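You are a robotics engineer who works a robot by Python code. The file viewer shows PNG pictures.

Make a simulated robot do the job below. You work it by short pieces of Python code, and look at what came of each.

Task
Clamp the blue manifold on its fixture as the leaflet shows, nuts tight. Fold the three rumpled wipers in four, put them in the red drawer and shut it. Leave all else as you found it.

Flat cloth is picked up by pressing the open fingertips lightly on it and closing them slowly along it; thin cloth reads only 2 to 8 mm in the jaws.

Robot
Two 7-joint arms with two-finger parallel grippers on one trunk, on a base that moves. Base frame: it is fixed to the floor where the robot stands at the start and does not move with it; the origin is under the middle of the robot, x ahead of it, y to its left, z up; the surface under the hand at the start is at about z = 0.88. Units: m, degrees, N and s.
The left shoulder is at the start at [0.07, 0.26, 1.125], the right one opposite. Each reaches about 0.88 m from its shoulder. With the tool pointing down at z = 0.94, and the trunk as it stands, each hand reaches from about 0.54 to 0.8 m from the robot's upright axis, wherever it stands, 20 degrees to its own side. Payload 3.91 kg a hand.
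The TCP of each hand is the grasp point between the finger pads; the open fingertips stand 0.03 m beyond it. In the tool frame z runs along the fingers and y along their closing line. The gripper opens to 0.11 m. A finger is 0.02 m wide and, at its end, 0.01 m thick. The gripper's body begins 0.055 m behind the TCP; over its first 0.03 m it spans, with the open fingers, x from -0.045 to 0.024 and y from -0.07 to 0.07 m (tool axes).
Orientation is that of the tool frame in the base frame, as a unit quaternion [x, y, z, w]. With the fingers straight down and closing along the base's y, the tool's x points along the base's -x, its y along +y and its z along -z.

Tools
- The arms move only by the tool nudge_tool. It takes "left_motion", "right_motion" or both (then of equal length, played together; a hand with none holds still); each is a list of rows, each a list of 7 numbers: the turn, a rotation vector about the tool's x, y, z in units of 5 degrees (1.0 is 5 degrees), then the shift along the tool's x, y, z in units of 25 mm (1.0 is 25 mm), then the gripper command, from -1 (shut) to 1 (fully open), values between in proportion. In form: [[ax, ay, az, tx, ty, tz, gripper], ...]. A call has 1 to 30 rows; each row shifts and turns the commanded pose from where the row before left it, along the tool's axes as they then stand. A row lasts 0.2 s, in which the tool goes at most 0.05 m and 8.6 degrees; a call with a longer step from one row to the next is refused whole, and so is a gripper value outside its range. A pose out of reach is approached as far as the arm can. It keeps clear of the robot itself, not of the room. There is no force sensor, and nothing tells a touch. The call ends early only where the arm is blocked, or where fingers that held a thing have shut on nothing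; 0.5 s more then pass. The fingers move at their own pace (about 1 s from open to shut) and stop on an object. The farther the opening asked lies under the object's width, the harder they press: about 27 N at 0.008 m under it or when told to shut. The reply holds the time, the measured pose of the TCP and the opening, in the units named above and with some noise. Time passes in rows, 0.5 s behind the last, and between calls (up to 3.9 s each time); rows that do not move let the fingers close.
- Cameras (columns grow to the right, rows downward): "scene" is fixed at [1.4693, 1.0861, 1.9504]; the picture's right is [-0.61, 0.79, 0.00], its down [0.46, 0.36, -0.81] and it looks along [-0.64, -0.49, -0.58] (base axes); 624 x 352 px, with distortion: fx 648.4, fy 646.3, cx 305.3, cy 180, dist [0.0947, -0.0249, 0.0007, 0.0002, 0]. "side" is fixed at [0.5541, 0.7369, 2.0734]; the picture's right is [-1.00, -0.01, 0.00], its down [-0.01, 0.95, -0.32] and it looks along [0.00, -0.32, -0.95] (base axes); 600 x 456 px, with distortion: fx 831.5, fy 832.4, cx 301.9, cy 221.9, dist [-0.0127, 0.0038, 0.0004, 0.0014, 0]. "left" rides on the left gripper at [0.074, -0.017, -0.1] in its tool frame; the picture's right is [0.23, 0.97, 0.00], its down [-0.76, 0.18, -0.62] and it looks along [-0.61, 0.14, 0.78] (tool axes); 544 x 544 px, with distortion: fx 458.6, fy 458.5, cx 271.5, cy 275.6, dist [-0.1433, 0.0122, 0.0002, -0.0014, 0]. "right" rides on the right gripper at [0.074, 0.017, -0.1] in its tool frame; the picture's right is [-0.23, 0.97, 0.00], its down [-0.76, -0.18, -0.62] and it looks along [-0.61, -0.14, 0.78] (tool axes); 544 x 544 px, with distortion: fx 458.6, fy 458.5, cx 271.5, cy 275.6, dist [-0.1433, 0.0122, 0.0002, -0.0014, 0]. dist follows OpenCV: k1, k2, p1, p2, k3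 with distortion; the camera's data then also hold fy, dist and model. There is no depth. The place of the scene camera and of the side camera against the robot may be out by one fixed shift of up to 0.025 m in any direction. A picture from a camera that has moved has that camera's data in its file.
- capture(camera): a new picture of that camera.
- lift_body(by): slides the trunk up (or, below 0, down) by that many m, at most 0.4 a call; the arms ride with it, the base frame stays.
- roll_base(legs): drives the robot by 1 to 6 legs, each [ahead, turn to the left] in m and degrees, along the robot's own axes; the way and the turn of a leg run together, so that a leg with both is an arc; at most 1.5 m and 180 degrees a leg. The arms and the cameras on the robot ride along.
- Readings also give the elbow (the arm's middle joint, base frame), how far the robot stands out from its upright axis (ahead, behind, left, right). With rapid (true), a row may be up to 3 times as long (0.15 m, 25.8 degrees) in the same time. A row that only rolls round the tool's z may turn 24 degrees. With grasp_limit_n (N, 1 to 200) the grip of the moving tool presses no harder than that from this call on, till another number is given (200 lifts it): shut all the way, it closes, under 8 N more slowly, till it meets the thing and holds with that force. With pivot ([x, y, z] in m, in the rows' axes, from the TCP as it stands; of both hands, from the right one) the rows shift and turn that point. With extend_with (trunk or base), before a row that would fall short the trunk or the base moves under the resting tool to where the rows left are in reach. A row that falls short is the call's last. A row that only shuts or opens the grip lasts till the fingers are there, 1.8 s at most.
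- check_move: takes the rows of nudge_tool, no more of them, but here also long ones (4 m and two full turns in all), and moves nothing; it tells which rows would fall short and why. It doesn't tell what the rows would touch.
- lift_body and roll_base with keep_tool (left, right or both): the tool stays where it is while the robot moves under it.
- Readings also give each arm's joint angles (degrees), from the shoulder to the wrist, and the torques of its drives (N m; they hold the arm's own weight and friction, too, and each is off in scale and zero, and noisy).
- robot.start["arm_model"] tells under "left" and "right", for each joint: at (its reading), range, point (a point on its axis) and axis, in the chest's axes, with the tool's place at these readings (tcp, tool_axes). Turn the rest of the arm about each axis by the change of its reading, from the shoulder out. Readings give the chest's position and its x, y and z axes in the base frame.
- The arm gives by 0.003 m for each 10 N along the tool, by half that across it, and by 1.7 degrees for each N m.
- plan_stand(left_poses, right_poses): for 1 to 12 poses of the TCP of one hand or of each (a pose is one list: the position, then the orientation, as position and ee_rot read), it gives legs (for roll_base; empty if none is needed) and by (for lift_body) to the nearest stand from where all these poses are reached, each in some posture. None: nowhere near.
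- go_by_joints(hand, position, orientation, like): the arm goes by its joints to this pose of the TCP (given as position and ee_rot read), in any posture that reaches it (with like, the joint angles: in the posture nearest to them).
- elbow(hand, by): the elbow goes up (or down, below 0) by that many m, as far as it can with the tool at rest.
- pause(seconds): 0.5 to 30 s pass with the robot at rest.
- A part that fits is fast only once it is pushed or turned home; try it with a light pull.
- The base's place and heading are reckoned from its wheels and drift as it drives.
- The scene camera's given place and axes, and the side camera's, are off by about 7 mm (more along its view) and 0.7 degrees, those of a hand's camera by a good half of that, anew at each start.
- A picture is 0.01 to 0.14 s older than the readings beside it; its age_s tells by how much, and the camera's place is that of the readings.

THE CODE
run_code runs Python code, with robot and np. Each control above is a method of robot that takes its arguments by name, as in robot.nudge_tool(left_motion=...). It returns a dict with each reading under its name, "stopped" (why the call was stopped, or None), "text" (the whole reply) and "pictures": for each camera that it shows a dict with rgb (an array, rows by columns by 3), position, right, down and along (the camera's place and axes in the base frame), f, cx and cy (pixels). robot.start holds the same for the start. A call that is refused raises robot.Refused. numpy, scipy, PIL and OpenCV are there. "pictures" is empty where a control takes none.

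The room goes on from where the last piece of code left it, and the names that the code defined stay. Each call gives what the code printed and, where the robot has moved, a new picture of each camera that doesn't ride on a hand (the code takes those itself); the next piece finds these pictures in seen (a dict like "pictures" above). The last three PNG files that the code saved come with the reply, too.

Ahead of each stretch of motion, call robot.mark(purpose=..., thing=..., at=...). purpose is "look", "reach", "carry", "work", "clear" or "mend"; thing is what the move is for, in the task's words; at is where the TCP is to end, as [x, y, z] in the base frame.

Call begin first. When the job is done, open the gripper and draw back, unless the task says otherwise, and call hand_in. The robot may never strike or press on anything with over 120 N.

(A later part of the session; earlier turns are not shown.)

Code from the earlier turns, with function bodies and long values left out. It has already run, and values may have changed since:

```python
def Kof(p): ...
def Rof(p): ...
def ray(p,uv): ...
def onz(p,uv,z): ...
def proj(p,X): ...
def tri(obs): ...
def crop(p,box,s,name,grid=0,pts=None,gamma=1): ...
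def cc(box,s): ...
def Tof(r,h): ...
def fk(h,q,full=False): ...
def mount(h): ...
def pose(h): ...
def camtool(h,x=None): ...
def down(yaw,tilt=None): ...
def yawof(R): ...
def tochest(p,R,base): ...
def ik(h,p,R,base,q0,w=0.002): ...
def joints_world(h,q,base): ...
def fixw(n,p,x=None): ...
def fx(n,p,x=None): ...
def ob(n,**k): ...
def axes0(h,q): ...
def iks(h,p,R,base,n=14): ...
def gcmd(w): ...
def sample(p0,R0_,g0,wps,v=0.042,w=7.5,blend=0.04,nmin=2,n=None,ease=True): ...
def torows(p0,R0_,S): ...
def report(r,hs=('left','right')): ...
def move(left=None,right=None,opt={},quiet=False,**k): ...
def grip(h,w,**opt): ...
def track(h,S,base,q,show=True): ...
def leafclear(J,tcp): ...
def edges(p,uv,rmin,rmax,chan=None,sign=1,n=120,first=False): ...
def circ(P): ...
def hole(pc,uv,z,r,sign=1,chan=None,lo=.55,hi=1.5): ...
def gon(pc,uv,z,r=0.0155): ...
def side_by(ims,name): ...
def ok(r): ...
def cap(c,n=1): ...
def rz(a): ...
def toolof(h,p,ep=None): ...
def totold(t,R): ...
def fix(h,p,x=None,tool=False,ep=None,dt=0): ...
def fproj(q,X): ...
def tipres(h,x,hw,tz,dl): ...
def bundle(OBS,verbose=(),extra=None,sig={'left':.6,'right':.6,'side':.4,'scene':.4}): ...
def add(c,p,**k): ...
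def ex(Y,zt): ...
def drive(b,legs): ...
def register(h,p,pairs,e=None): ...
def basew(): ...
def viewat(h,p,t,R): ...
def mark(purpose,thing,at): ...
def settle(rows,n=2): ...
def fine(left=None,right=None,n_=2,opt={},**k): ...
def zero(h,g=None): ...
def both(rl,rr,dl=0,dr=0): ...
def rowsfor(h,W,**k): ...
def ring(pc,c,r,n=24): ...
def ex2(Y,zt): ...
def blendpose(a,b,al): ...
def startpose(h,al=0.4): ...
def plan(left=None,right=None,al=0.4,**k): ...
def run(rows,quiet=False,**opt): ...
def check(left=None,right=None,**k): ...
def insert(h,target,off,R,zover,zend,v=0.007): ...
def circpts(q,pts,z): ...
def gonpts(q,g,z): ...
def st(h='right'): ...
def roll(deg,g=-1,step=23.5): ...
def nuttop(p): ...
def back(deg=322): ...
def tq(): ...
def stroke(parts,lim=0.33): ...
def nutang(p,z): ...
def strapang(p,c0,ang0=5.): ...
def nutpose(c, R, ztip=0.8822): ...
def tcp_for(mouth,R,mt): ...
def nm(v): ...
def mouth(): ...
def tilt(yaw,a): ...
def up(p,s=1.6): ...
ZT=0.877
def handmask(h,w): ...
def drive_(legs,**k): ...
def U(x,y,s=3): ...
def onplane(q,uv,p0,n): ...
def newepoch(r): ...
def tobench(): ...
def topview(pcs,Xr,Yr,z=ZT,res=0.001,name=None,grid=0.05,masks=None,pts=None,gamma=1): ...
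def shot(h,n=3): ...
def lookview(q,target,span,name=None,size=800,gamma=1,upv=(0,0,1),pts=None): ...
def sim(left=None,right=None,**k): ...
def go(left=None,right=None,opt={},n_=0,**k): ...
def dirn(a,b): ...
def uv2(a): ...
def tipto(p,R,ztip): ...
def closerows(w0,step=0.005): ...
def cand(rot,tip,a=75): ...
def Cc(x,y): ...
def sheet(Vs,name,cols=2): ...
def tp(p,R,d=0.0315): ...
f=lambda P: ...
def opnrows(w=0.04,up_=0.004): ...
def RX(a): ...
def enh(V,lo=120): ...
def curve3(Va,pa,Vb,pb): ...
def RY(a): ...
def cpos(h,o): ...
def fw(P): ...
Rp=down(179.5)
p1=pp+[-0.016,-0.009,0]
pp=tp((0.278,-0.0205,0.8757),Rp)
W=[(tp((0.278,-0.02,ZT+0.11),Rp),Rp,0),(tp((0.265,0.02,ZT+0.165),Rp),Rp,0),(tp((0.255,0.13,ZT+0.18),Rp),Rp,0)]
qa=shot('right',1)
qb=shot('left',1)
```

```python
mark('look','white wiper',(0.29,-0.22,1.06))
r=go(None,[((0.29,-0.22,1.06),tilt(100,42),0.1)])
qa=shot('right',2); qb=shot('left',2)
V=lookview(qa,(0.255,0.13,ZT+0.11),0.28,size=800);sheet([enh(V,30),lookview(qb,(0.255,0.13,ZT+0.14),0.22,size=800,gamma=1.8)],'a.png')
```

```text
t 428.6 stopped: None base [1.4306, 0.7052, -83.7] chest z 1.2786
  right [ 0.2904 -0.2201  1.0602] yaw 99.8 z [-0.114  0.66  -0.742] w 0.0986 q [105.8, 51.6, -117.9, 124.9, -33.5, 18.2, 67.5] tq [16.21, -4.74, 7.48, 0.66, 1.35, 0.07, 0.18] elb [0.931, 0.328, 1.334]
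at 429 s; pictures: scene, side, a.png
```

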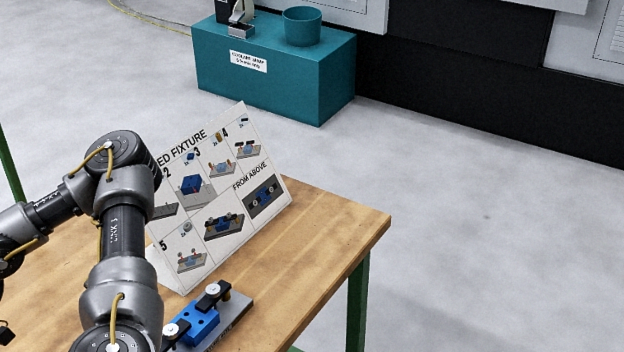

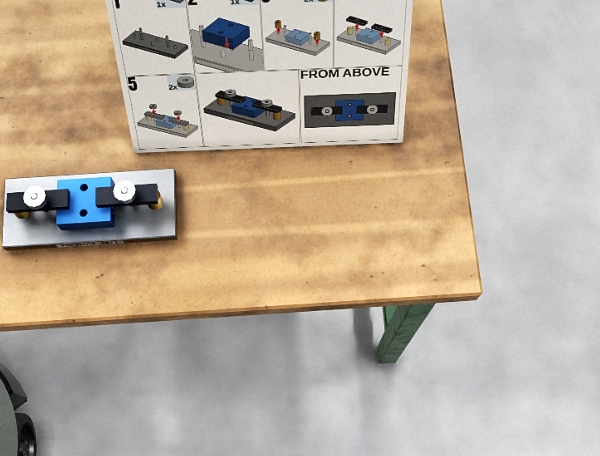

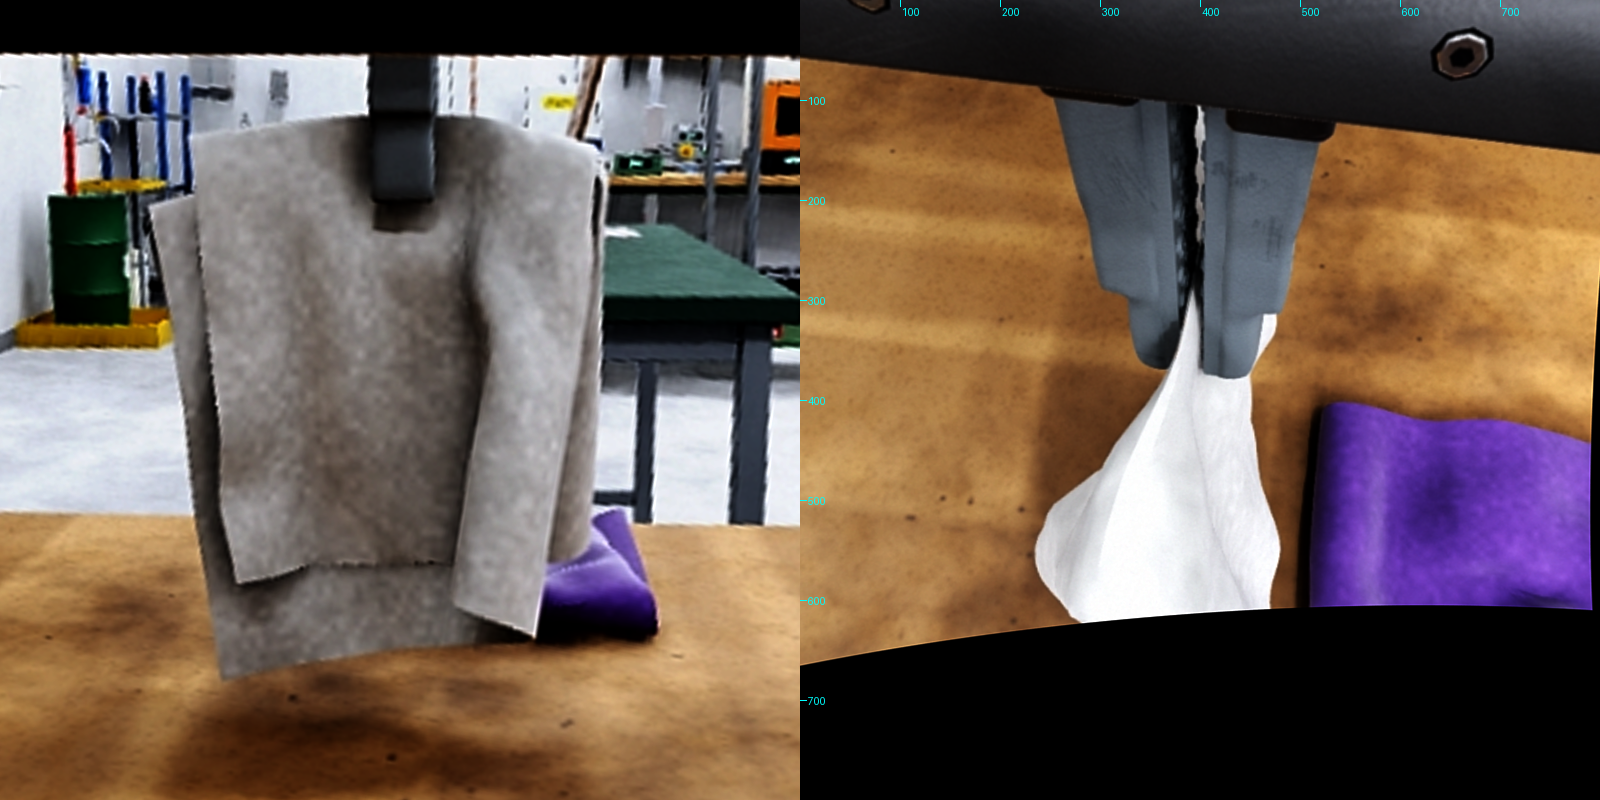

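```python
Xw=0.245
def LW(y,h,a,x=Xw,base=Rp): R=RX(a)@base;return (tp((x,y,ZT+h),R),R,0)
W=[LW(-0.105,0.183,0),LW(-0.075,0.15,-5),LW(-0.035,0.118,-12),LW(0.05,0.045,-35),LW(0.092,0.018,-48)]
WR=[((0.33,-0.33,1.08),tilt(90,35),0.1),((0.36,-0.33,1.07),tilt(92,30),0.1)]
sim(W,WR,v=0.03)
mark('work','white wiper',W[-1][0])
r=go(W,WR,v=0.028,blend=0.012)
qa=shot('right',2); qb=shot('left',2)
sheet([up(qb,1.5),lookview(qa,(0.245,0.03,ZT+0.02),0.28,size=700,gamma=1.5)],'a.png')
```

```text
left 19 rows; end q [  76.   56. -115.  123.  -21.    1.  -38.] max err 0.00 elbow [0.16 0.5  1.21]
right 19 rows; end q [ 115.   54. -123.  112.  -47.   25.   61.] max err 0.00 elbow [ 0.17 -0.61  1.36]
t 433.3 stopped: None base [1.4306, 0.7052, -83.7] chest z 1.2795
  left [0.2448 0.1155 0.9162] yaw 179.9 z [ 0.001 -0.74  -0.673] w 0.0032 q [75.1, 55.7, -113.8, 122.7, -21.8, 1.1, -37.8] tq [13.18, 1.16, 5.19, 2.66, 1.09, 0.33, -0.12] elb [2.018, 0.472, 1.207]
  right [ 0.3602 -0.3302  1.0693] yaw 92.1 z [-0.02   0.5   -0.866] w 0.0986 q [114.0, 54.7, -122.1, 111.2, -47.9, 25.5, 59.9] tq [16.28, -7.63, 8.12, -0.72, 1.06, 0.05, 0.14] elb [0.914, 0.351, 1.362]
at 433 s; pictures: scene, side, a.png
```

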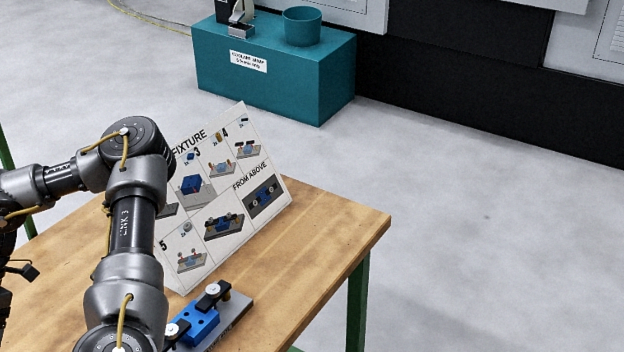

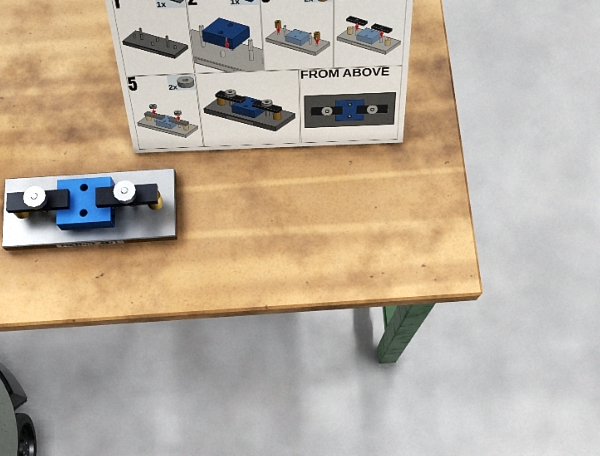

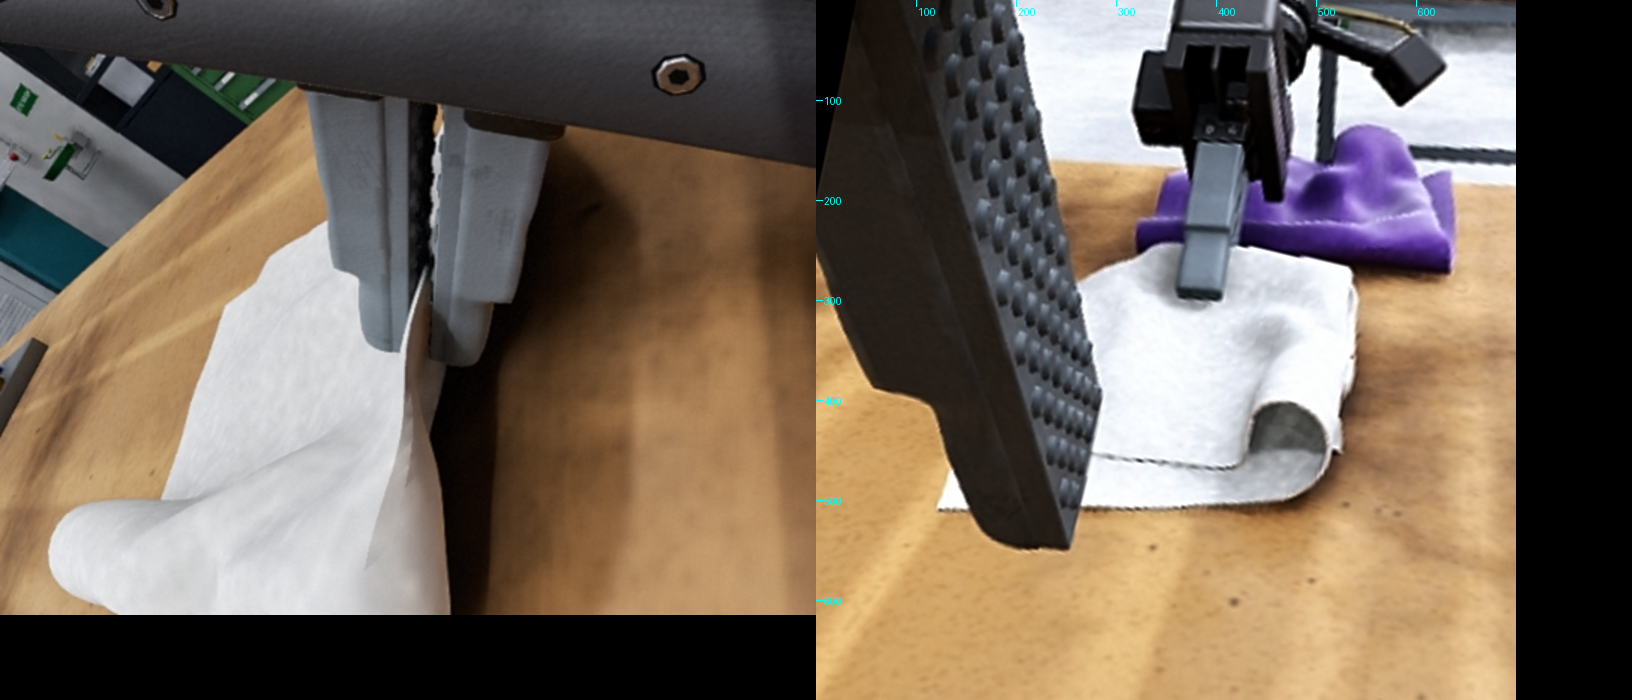

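```python
p0,Rc=W[-1][0],W[-1][1]
mark('clear','white wiper',p0+[0,0.02,0.08])
run({'left':[[0,0,0,0,0,-0.08,gcmd(0.014)],[0,0,0,0,0,-0.12,gcmd(0.02)],[0,0,0,0,0,-0.2,gcmd(0.02)]]},quiet=True)
Rl=down(-165,tilt=[-5,0,0])
r=go([(p0-Rc[:,2]*0.045+[0,0,0.005],Rc,0.022),((0.29,0.09,1.03),RX(-20)@down(-175),0.06),((0.33,0.05,1.07),Rl,0.1)],[((0.41,-0.37,1.08),tilt(70,15),0.1),((0.47,-0.40,1.08),tilt(55,8),0.1)],v=0.035,blend=0.03)
qa=shot('right',4); qb=shot('left',3)
sheet([up(qb,1.5),up(qa,1.5)],'a.png')
topview([qb],(0.12,0.36),(-0.10,0.20),z=ZT+0.006,res=0.0004,name='b.png',grid=0.02,gamma=1.5);
Qb1=qa;Vb1=lookview(qa,(0.56,-0.32,ZT+0.02),0.26,'c.png',size=900,gamma=0.8)
```

```text
t 436.7 stopped: None base [1.4306, 0.7052, -83.7] chest z 1.2791
  left [0.3296 0.0498 1.0702] yaw -164.8 z [ 0.005 -0.088 -0.996] w 0.1001 q [112.3, 17.7, -110.5, 115.6, -63.7, 12.7, 22.5] tq [18.44, 0.05, 5.87, -2.54, 0.07, -0.19, -0.17] elb [1.823, 0.33, 1.409]
  right [ 0.4696 -0.4003  1.0798] yaw 55.1 z [ 0.081  0.116 -0.99 ] w 0.0986 q [115.6, 39.2, -126.1, 87.1, -63.1, 21.7, 83.4] tq [21.33, -6.04, 6.72, -2.21, 0.37, -0.16, 0.11] elb [0.994, 0.299, 1.396]
at 437 s; pictures: scene, side, a.png, b.png, c.png
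```

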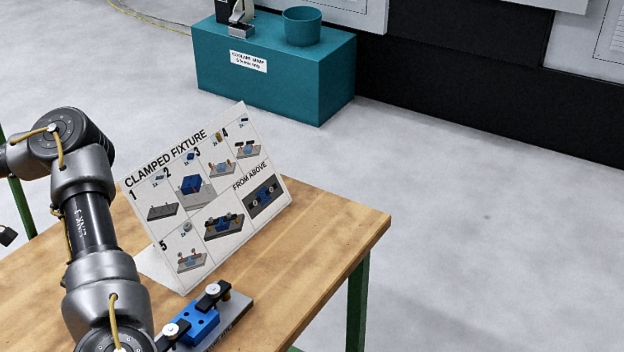

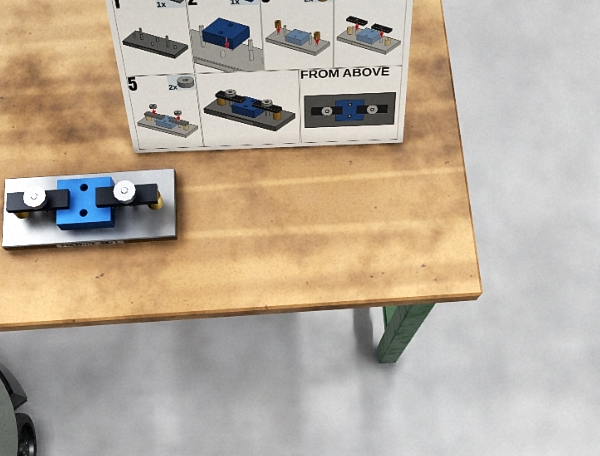

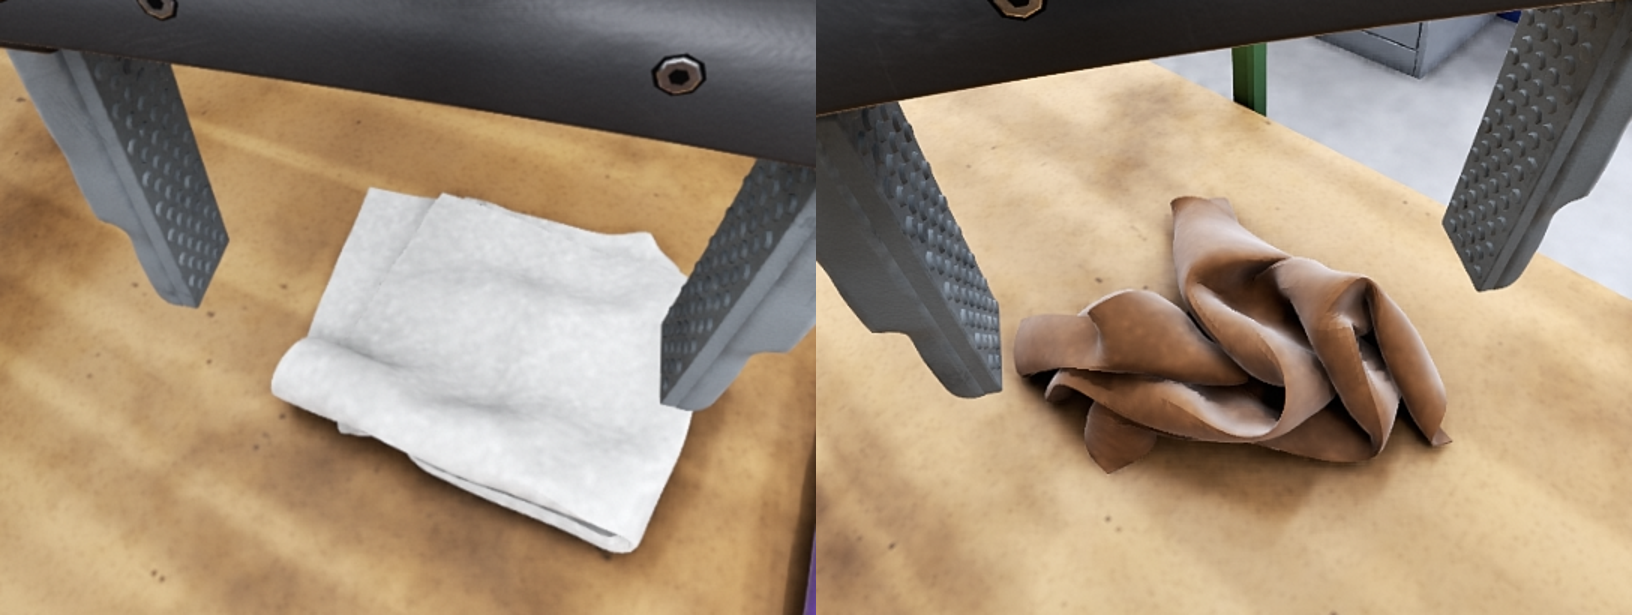

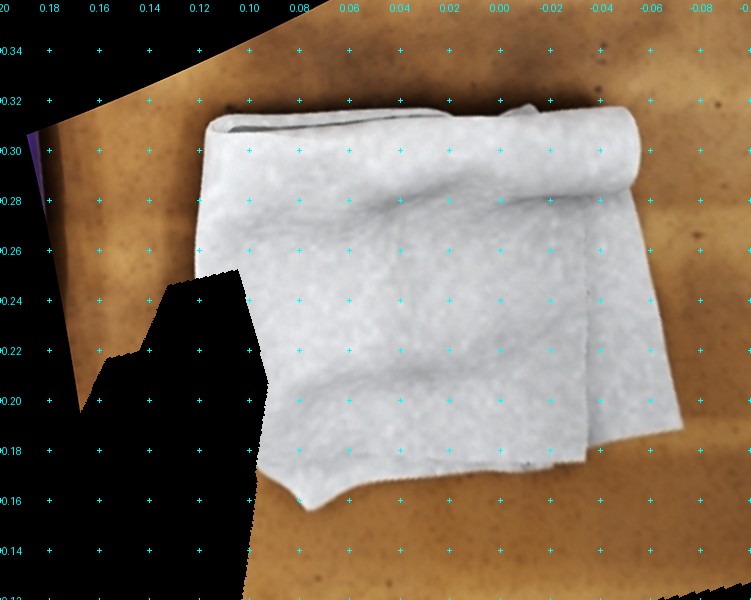

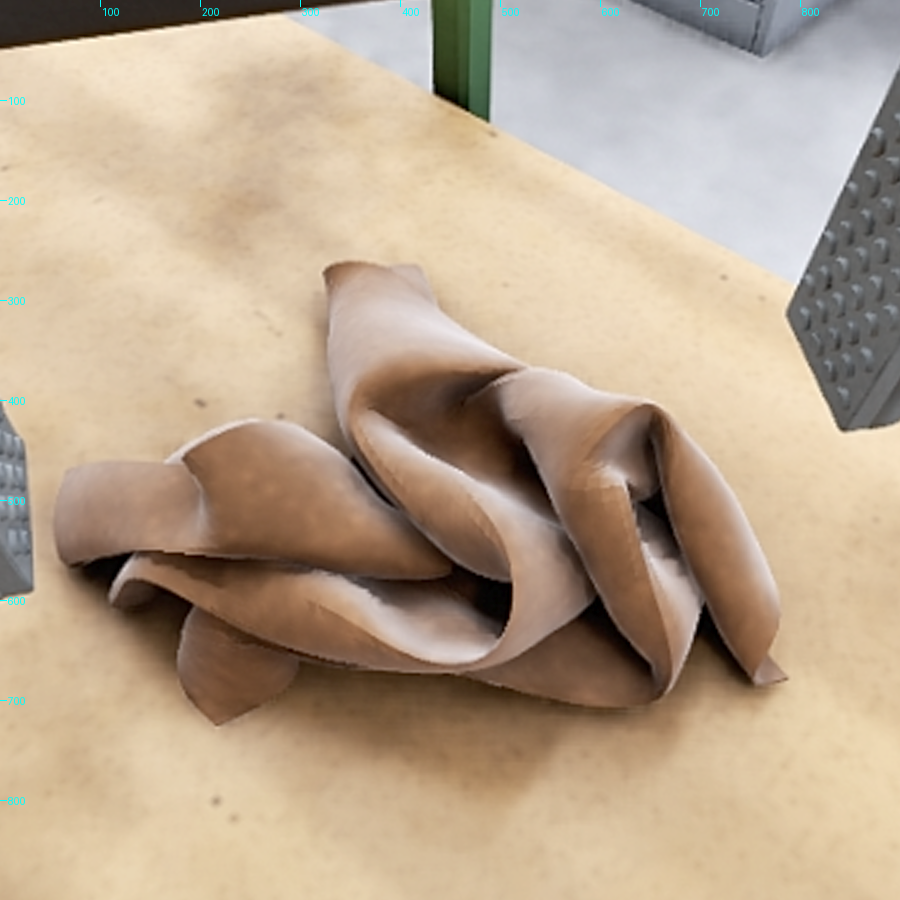

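```python
print(onz(Vb1,(217,724),ZT+0.002),onz(Vb1,(787,680),ZT+0.002),onz(Vb1,(65,565),ZT+0.002))
Rl=RY(-10)@tilt(-75,12)
sim([((0.46,-0.13,1.07),Rl,0.1)])
mark('reach','brown wiper',(0.46,-0.13,1.07))
r=go([((0.46,-0.13,1.07),Rl,0.1)],w=8.4)
Qb2=shot('left',5);Vb2=lookview(Qb2,(0.55,-0.32,ZT+0.02),0.26,size=900,gamma=0.8)
sheet([Vb1,Vb2],'a.png')
```

```text
[ 0.4625 -0.3256  0.879 ] [ 0.5721 -0.4297  0.879 ] [ 0.466  -0.2561  0.879 ]
left 14 rows; end q [ 102.   -6. -102.   72.  -67.    5.   94.] max err 0.00 elbow [0.31 0.14 1.35]
t 439.8 stopped: None base [1.4306, 0.7052, -83.7] chest z 1.2791
  left [ 0.4596 -0.1303  1.0695] yaw -77.4 z [ 0.218 -0.204 -0.955] w 0.1001 q [101.6, -5.9, -101.3, 72.1, -67.3, 4.7, 93.8] tq [21.4, 0.52, 5.37, -3.01, 0.52, -0.17, -0.18] elb [1.67, 0.292, 1.348]
at 440 s; pictures: scene, side, a.png
```

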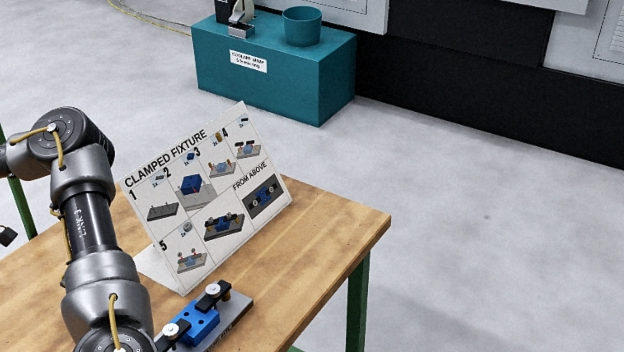

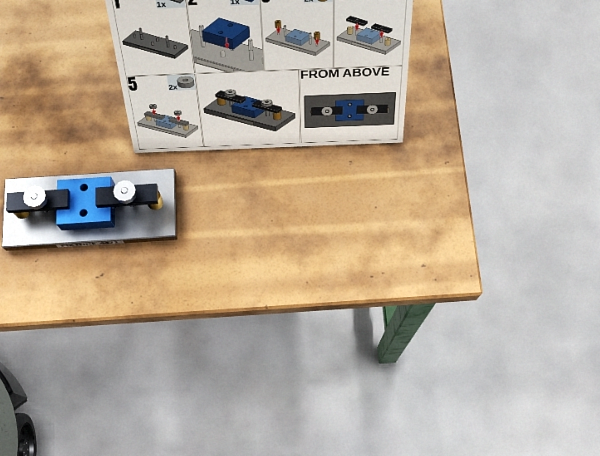

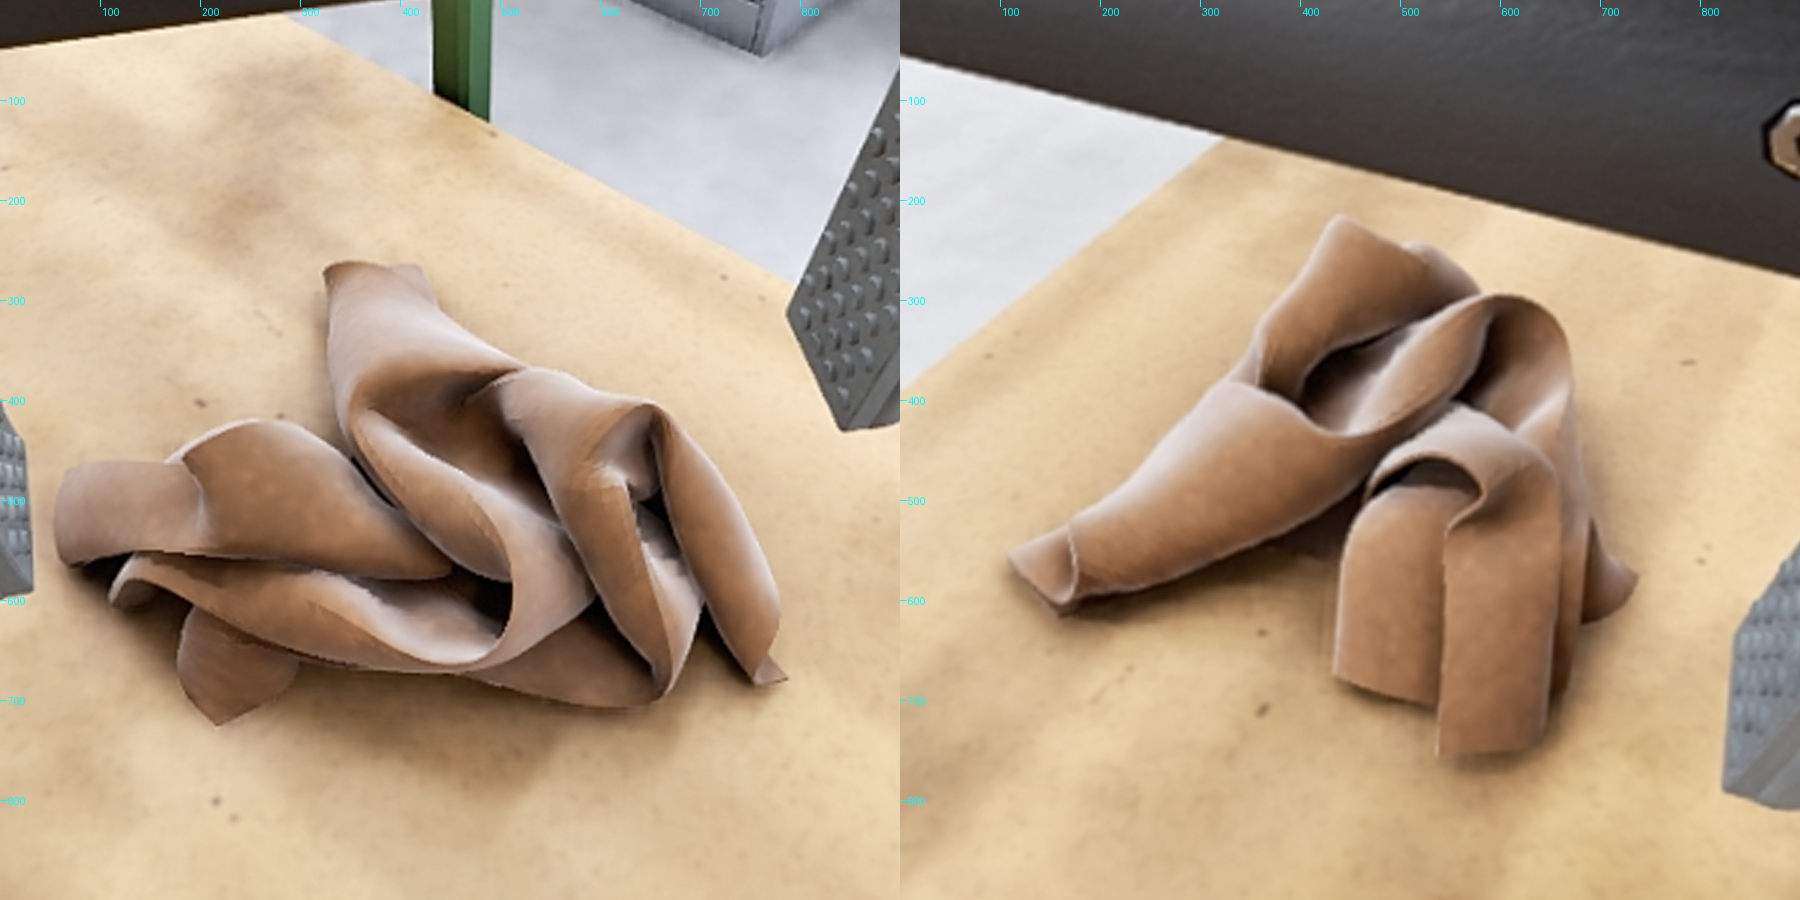

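```python
A=lookview(Qb2,(0.49,-0.26,ZT+0.02),0.11,size=800,gamma=0.8);B=lookview(Qb1,(0.49,-0.26,ZT+0.02),0.11,size=800,gamma=0.8)
P1,e=tri([(Vb2,(537,753)),(Vb1,(66,470))]);print(P1,e)
print(tri([(Vb2,(645,745)),(Vb1,(65,563))]))
sheet([A,B],'a.png')
```

```text
[ 0.4846 -0.2367  0.8893] [0.0006, 0.0006]
(array([ 0.4656, -0.2571,  0.881 ]), [0.0004, 0.0004])
at 440 s; pictures: a.png
```

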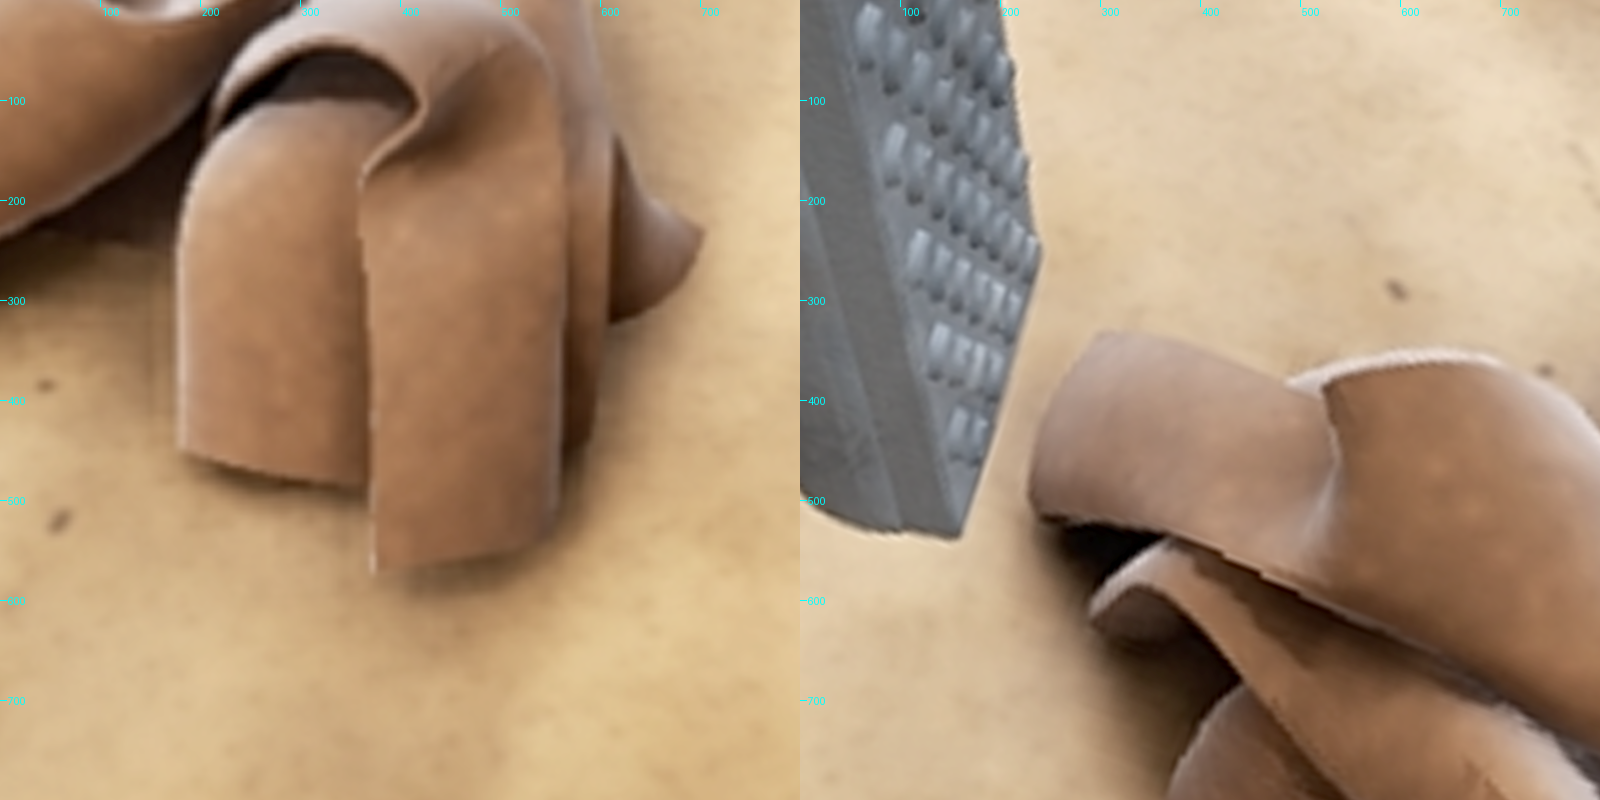

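```python
P1,e=tri([(A,(372,572)),(B,(302,334))]);print(P1,e)
E1=curve3(A,[(372,500),(371,400),(366,280),(362,185)],B,[(302,334),(340,334),(400,350),(490,382),(525,390)])
E2=curve3(A,[(430,565),(490,555),(545,540)],B,[(302,334),(270,375),(243,420),(230,470),(232,505)])
print(onz(A,(182,447),ZT+0.003),onz(A,(365,485),ZT+0.003))
```

```text
[ 0.4849 -0.2366  0.8885] [0.0004, 0.0004]
(372, 500) [ 0.488  -0.2438  0.8944] 0.0
(371, 400) [ 0.4922 -0.255   0.9012] 0.0001
(366, 280) [ 0.4987 -0.27    0.9079] 0.0
(362, 185) [ 0.5009 -0.2788  0.9163] 0.0016
(430, 565) [ 0.4787 -0.2408  0.8881] 0.0
(490, 555) [ 0.472  -0.2463  0.8867] 0.0
(545, 540) [ 0.4666 -0.2541  0.8833] 0.0
[ 0.5218 -0.2553  0.88  ] [ 0.4944 -0.2576  0.88  ]
at 440 s; pictures: none, as the robot has not moved
```

```python
e_=np.array([-0.89,-0.46,0]);s_=np.array([0.46,-0.89,0]);Rg=tilt(207.3,8)
pc=P1+0.011*e_-0.002*s_
pp=tipto(pc[:2],Rg,ZT+0.0015)
WR=[((0.48,-0.31,1.03),tilt(135,8),0.05),(pp+[0,0,0.05],Rg,0.027)]
WL=[((0.40,0.0,1.08),tilt(-70,28),0.09)]
sim(WL,WR,w=8.4)
mark('reach','brown wiper',pp)
r=go(WL,WR,w=8.4)
r=go(None,[(pp,Rg,0.027)],v=0.012,n_=1);st('right')
qb=shot('left',3);qa=shot('right',3)
A=lookview(qa,pc*[1,1,0]+[0,0,ZT+0.01],0.10,size=800,gamma=0.8);B=lookview(qb,pc*[1,1,0]+[0,0,ZT+0.015],0.11,size=800,gamma=0.8)
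sheet([A,B],'a.png')
```

```text
left 20 rows; end q [ 97.  25. -93. 108. -61.  -0. 103.] max err 0.00 elbow [0.29 0.34 1.32]
right 20 rows; end q [ 106.    4. -147.   73.  -45.   36.  -45.] max err 0.00 elbow [ 0.32 -0.32  1.36]
t 444.2 stopped: None base [1.4306, 0.7052, -83.7] chest z 1.2792
  left [0.4007 0.0004 1.08  ] yaw -70.2 z [ 0.159 -0.439 -0.885] w 0.0911 q [97.1, 25.4, -93.1, 107.4, -60.8, 0.1, 102.8] tq [20.42, -1.11, 6.98, -2.04, 0.78, -0.05, -0.13] elb [1.87, 0.3281, 1.321]
  right [ 0.4782 -0.2382  0.9606] yaw -152.7 z [-0.129 -0.063 -0.99 ] w 0.0267 q [99.4, 8.2, -129.5, 66.5, -65.1, 27.8, -58.4] tq [24.98, -2.13, 4.52, -3.01, -0.05, 0.01, 0.11] elb [1.192, 0.231, 1.322]
t 445.7 stopped: None base [1.4306, 0.7052, -83.7] chest z 1.279
  right [ 0.4786 -0.2385  0.9132] yaw -152.9 z [-0.12  -0.069 -0.99 ] w 0.0267 q [92.9, 7.5, -127.5, 61.3, -65.4, 23.3, -61.0] tq [22.23, -2.38, 3.87, -1.52, 0.06, -0.07, 0.14] elb [1.198, 0.229, 1.28]
  meas z 0.9132 cmd z 0.9110  xy err [ 0.0004 -0.0006]  yaw lag -0.2
at 446 s; pictures: scene, side, a.png
```

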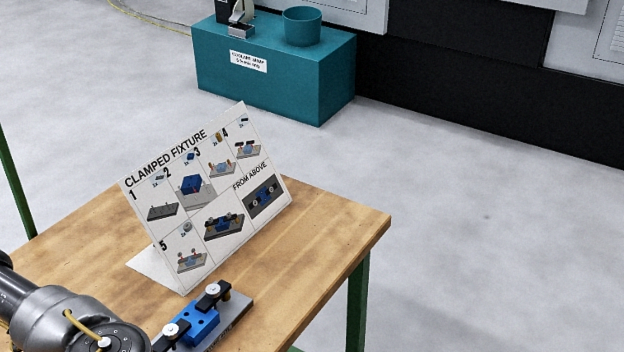

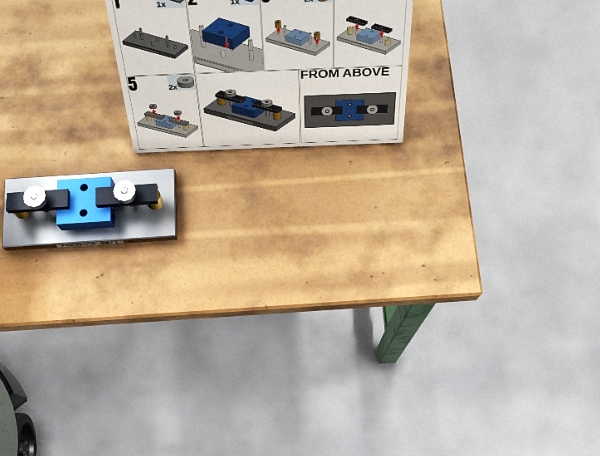

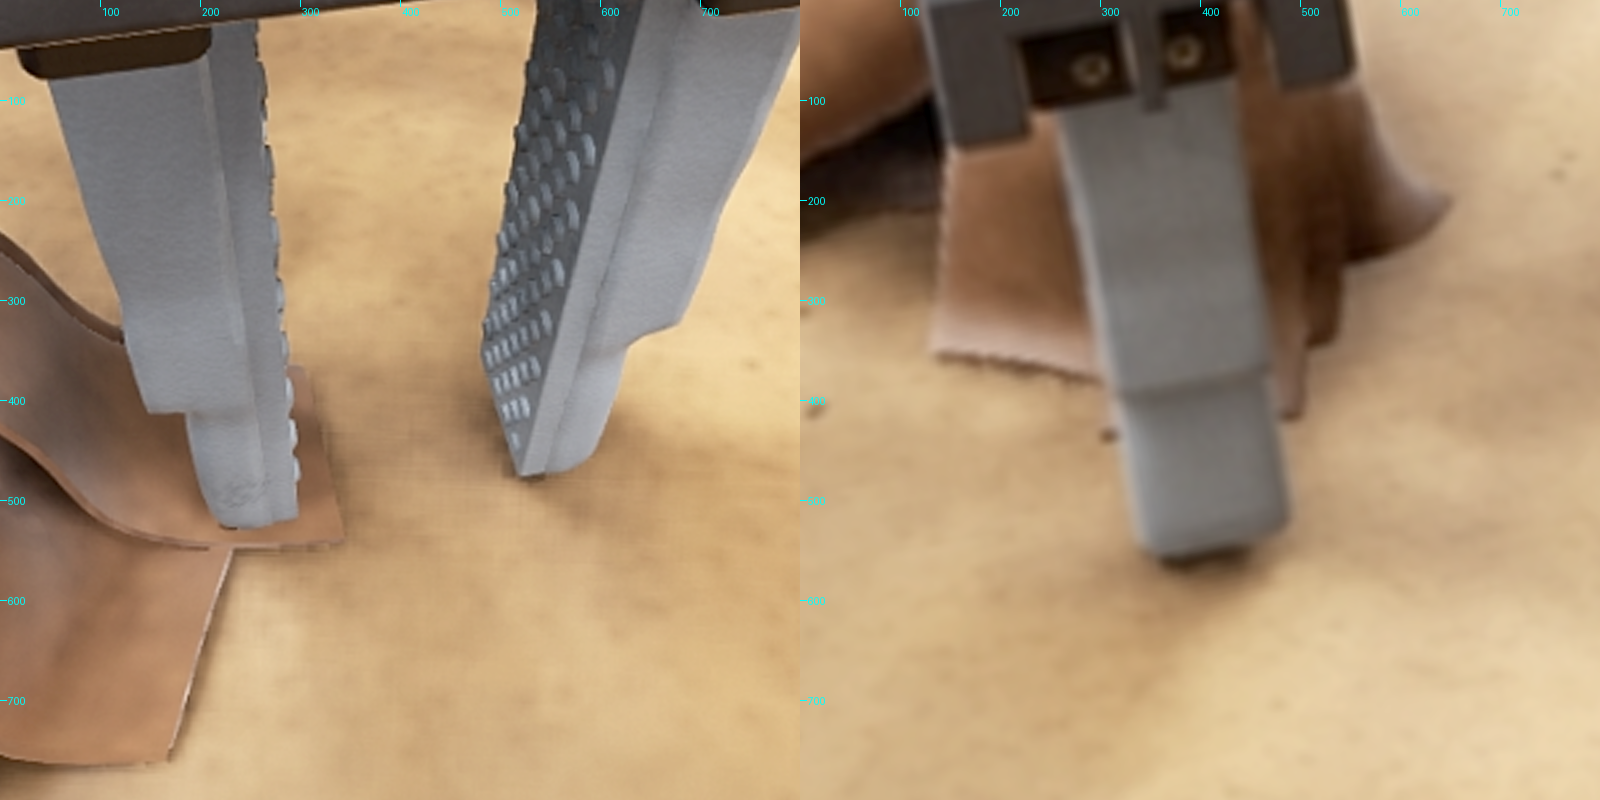

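```python
pp2=pp+0.007*s_
mark('reach','brown wiper',pp2)
r=go(None,[(pp+[0,0,0.007],Rg,0.027),(pp2+[0,0,0.007],Rg,0.027),(pp2,Rg,0.027)],v=0.005,n_=1,al=0,blend=0.002);st('right')
qa=shot('right',3)
A=lookview(qa,pc*[1,1,0]+[0,0,ZT+0.01],0.10,'a.png',size=700,gamma=0.8)
```

```text
t 447.2 stopped: None base [1.4306, 0.7052, -83.7] chest z 1.279
  right [ 0.4816 -0.2445  0.9135] yaw -152.9 z [-0.121 -0.069 -0.99 ] w 0.0267 q [92.9, 7.7, -127.9, 60.3, -65.3, 23.9, -62.1] tq [22.05, -2.72, 3.73, -1.63, 0.22, -0.19, 0.13] elb [1.196, 0.229, 1.279]
  meas z 0.9135 cmd z 0.9110  xy err [ 0.0002 -0.0004]  yaw lag -0.2
at 447 s; pictures: scene, side, a.png
```

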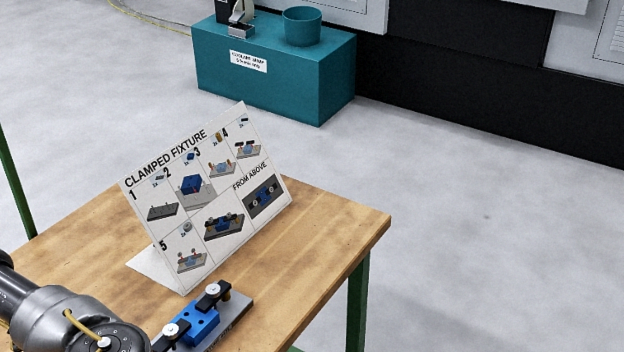

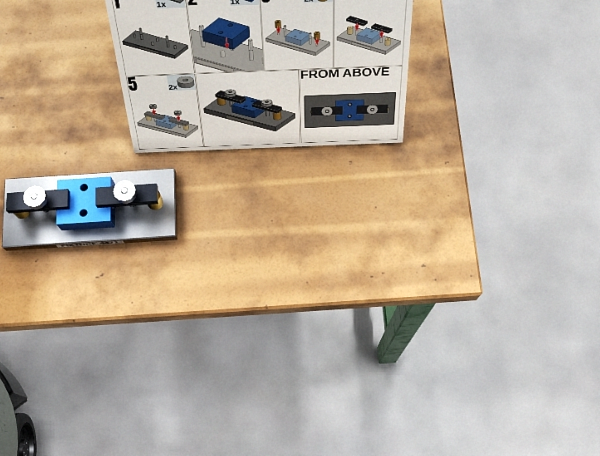

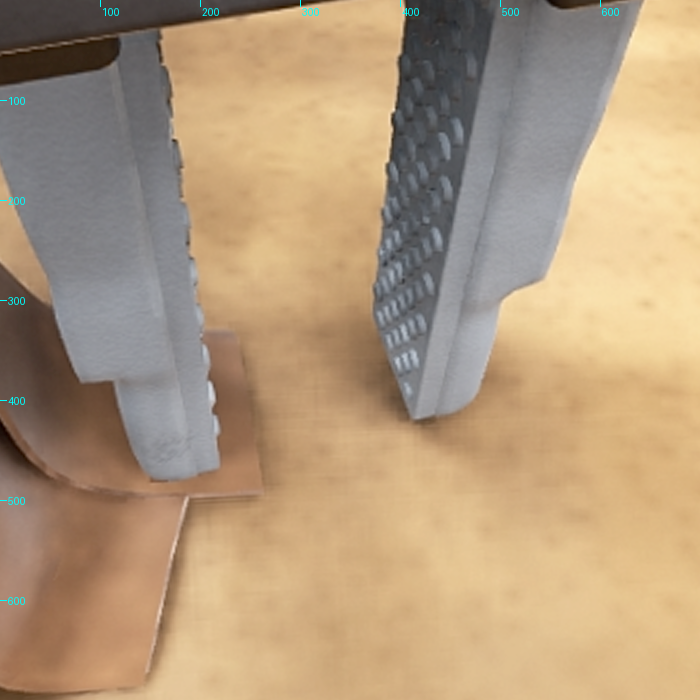

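```python
p3=pp2-0.024*s_
mark('mend','brown wiper',p3+[0,0,0.03])
r=go(None,[(pp2+[0,0,0.0055],Rg,0.027),(p3+[0,0,0.004],Rg,0.027),(p3+[0,0,0.03],Rg,0.03)],v=0.008,al=0,blend=0.002)
qb=shot('left',3);qa=shot('right',3)
A=lookview(qa,pc*[1,1,0]+[0,0,ZT+0.01],0.11,size=800,gamma=0.8);B=lookview(qb,pc*[1,1,0]+[0,0,ZT+0.01],0.11,size=800,gamma=0.8)
sheet([A,B],'a.png')
```

```text
t 449.4 stopped: None base [1.4306, 0.7052, -83.7] chest z 1.2789
  right [ 0.4704 -0.2234  0.9406] yaw -152.8 z [-0.123 -0.067 -0.99 ] w 0.0296 q [95.9, 7.9, -124.8, 66.0, -67.9, 22.9, -58.1] tq [25.35, -1.78, 5.1, -1.74, -0.23, -0.08, 0.09] elb [1.196, 0.229, 1.3]
at 449 s; pictures: scene, side, a.png
```

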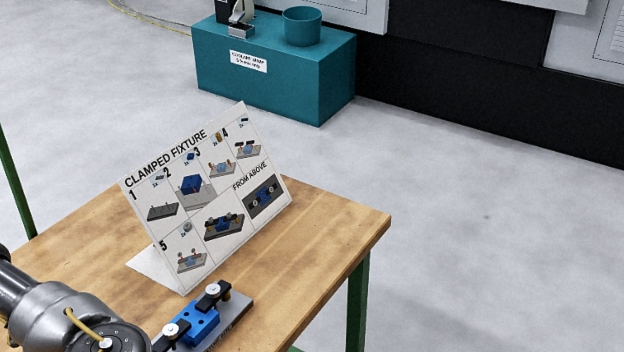

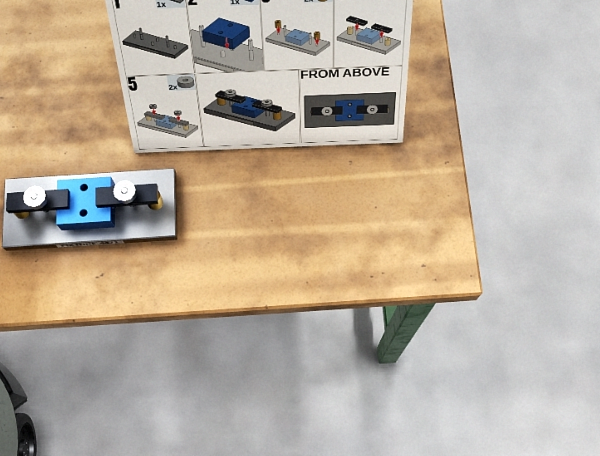

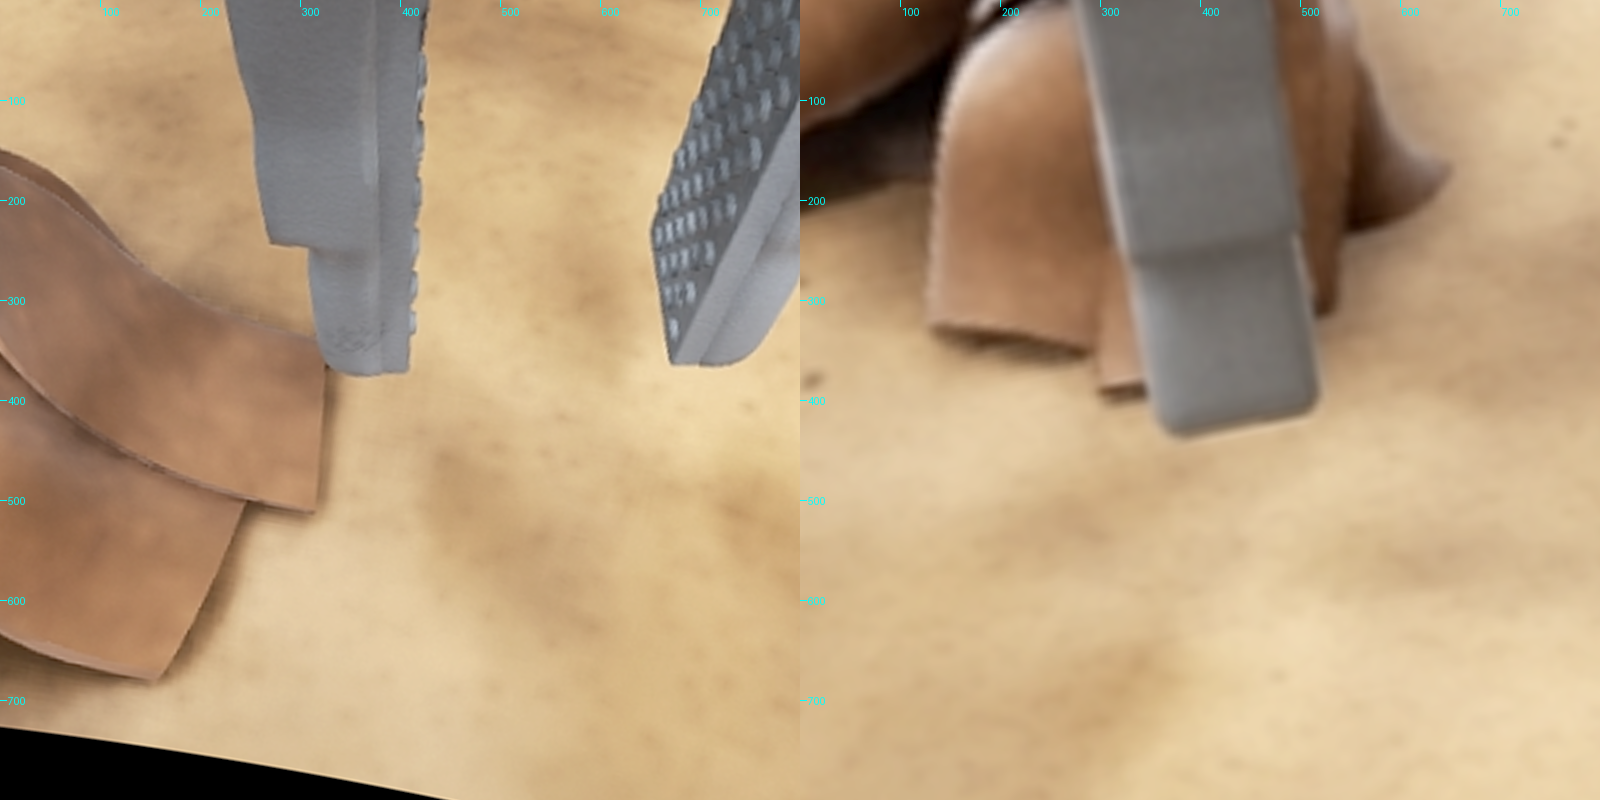

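```python
Pc,e=tri([(A,(314,514)),(B,(301,389))]);print(Pc,e)
Pl,e=tri([(A,(158,680)),(B,(127,325))]);print(Pl,e)
Px=onz(A,(245,501),ZT+0.004);Pf=onz(A,(326,345),ZT+0.004);Ps=onz(A,(150,465),ZT+0.007);print(Px,Pf,Ps)
u=(Px-Pl)[:2];u/=np.linalg.norm(u);v=(Pf-Pc)[:2];v/=np.linalg.norm(v)
print('lower edge dir',np.degrees(np.arctan2(u[1],u[0])),'top end dir',np.degrees(np.arctan2(v[1],v[0])),'corner beyond lower',np.cross(u,(Pc-Px)[:2]),np.cross(u,(Pf-Px)[:2]))
```

```text
[ 0.4916 -0.2448  0.8811] [0.0008, 0.0008]
[ 0.5209 -0.2511  0.8819] [0.0005, 0.0005]
[ 0.4945 -0.2536  0.881 ] [ 0.4666 -0.2556  0.881 ] [ 0.4964 -0.2669  0.884 ]
lower edge dir -174.56064760497978 top end dir -156.6471233735721 corner beyond lower -0.009057442188209981 -0.0006830393475794356
at 449 s; pictures: none, as the robot has not moved
```

```python
yw=-172;e_=np.array([np.cos(np.radians(yw)),np.sin(np.radians(yw)),0]);s_=np.array([-e_[1],e_[0],0]);Rg=tilt(yw,5)
pc=Pc+0.006*e_-0.0005*s_
pp=tipto(pc[:2],Rg,ZT+0.0015)
mark('reach','brown wiper',pp)
r=go(None,[(pp+[0,0,0.022],Rg,0.026),(pp,Rg,0.026)],v=0.012,n_=1,blend=0.005);st('right')
qa=shot('right',3)
A=lookview(qa,pc*[1,1,0]+[0,0,ZT+0.01],0.09,'a.png',size=700,gamma=0.8)
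```

```text
t 451.0 stopped: None base [1.4306, 0.7052, -83.7] chest z 1.2791
  right [ 0.4881 -0.2455  0.9138] yaw -172.1 z [-0.086 -0.016 -0.996] w 0.027 q [91.2, 10.9, -121.7, 60.4, -66.6, 19.5, -45.6] tq [20.77, -3.12, 3.8, -0.88, 0.3, 0.21, 0.17] elb [1.177, 0.228, 1.271]
  meas z 0.9138 cmd z 0.9107  xy err [-0.0002 -0.0007]  yaw lag -0.1
at 451 s; pictures: scene, side, a.png
```

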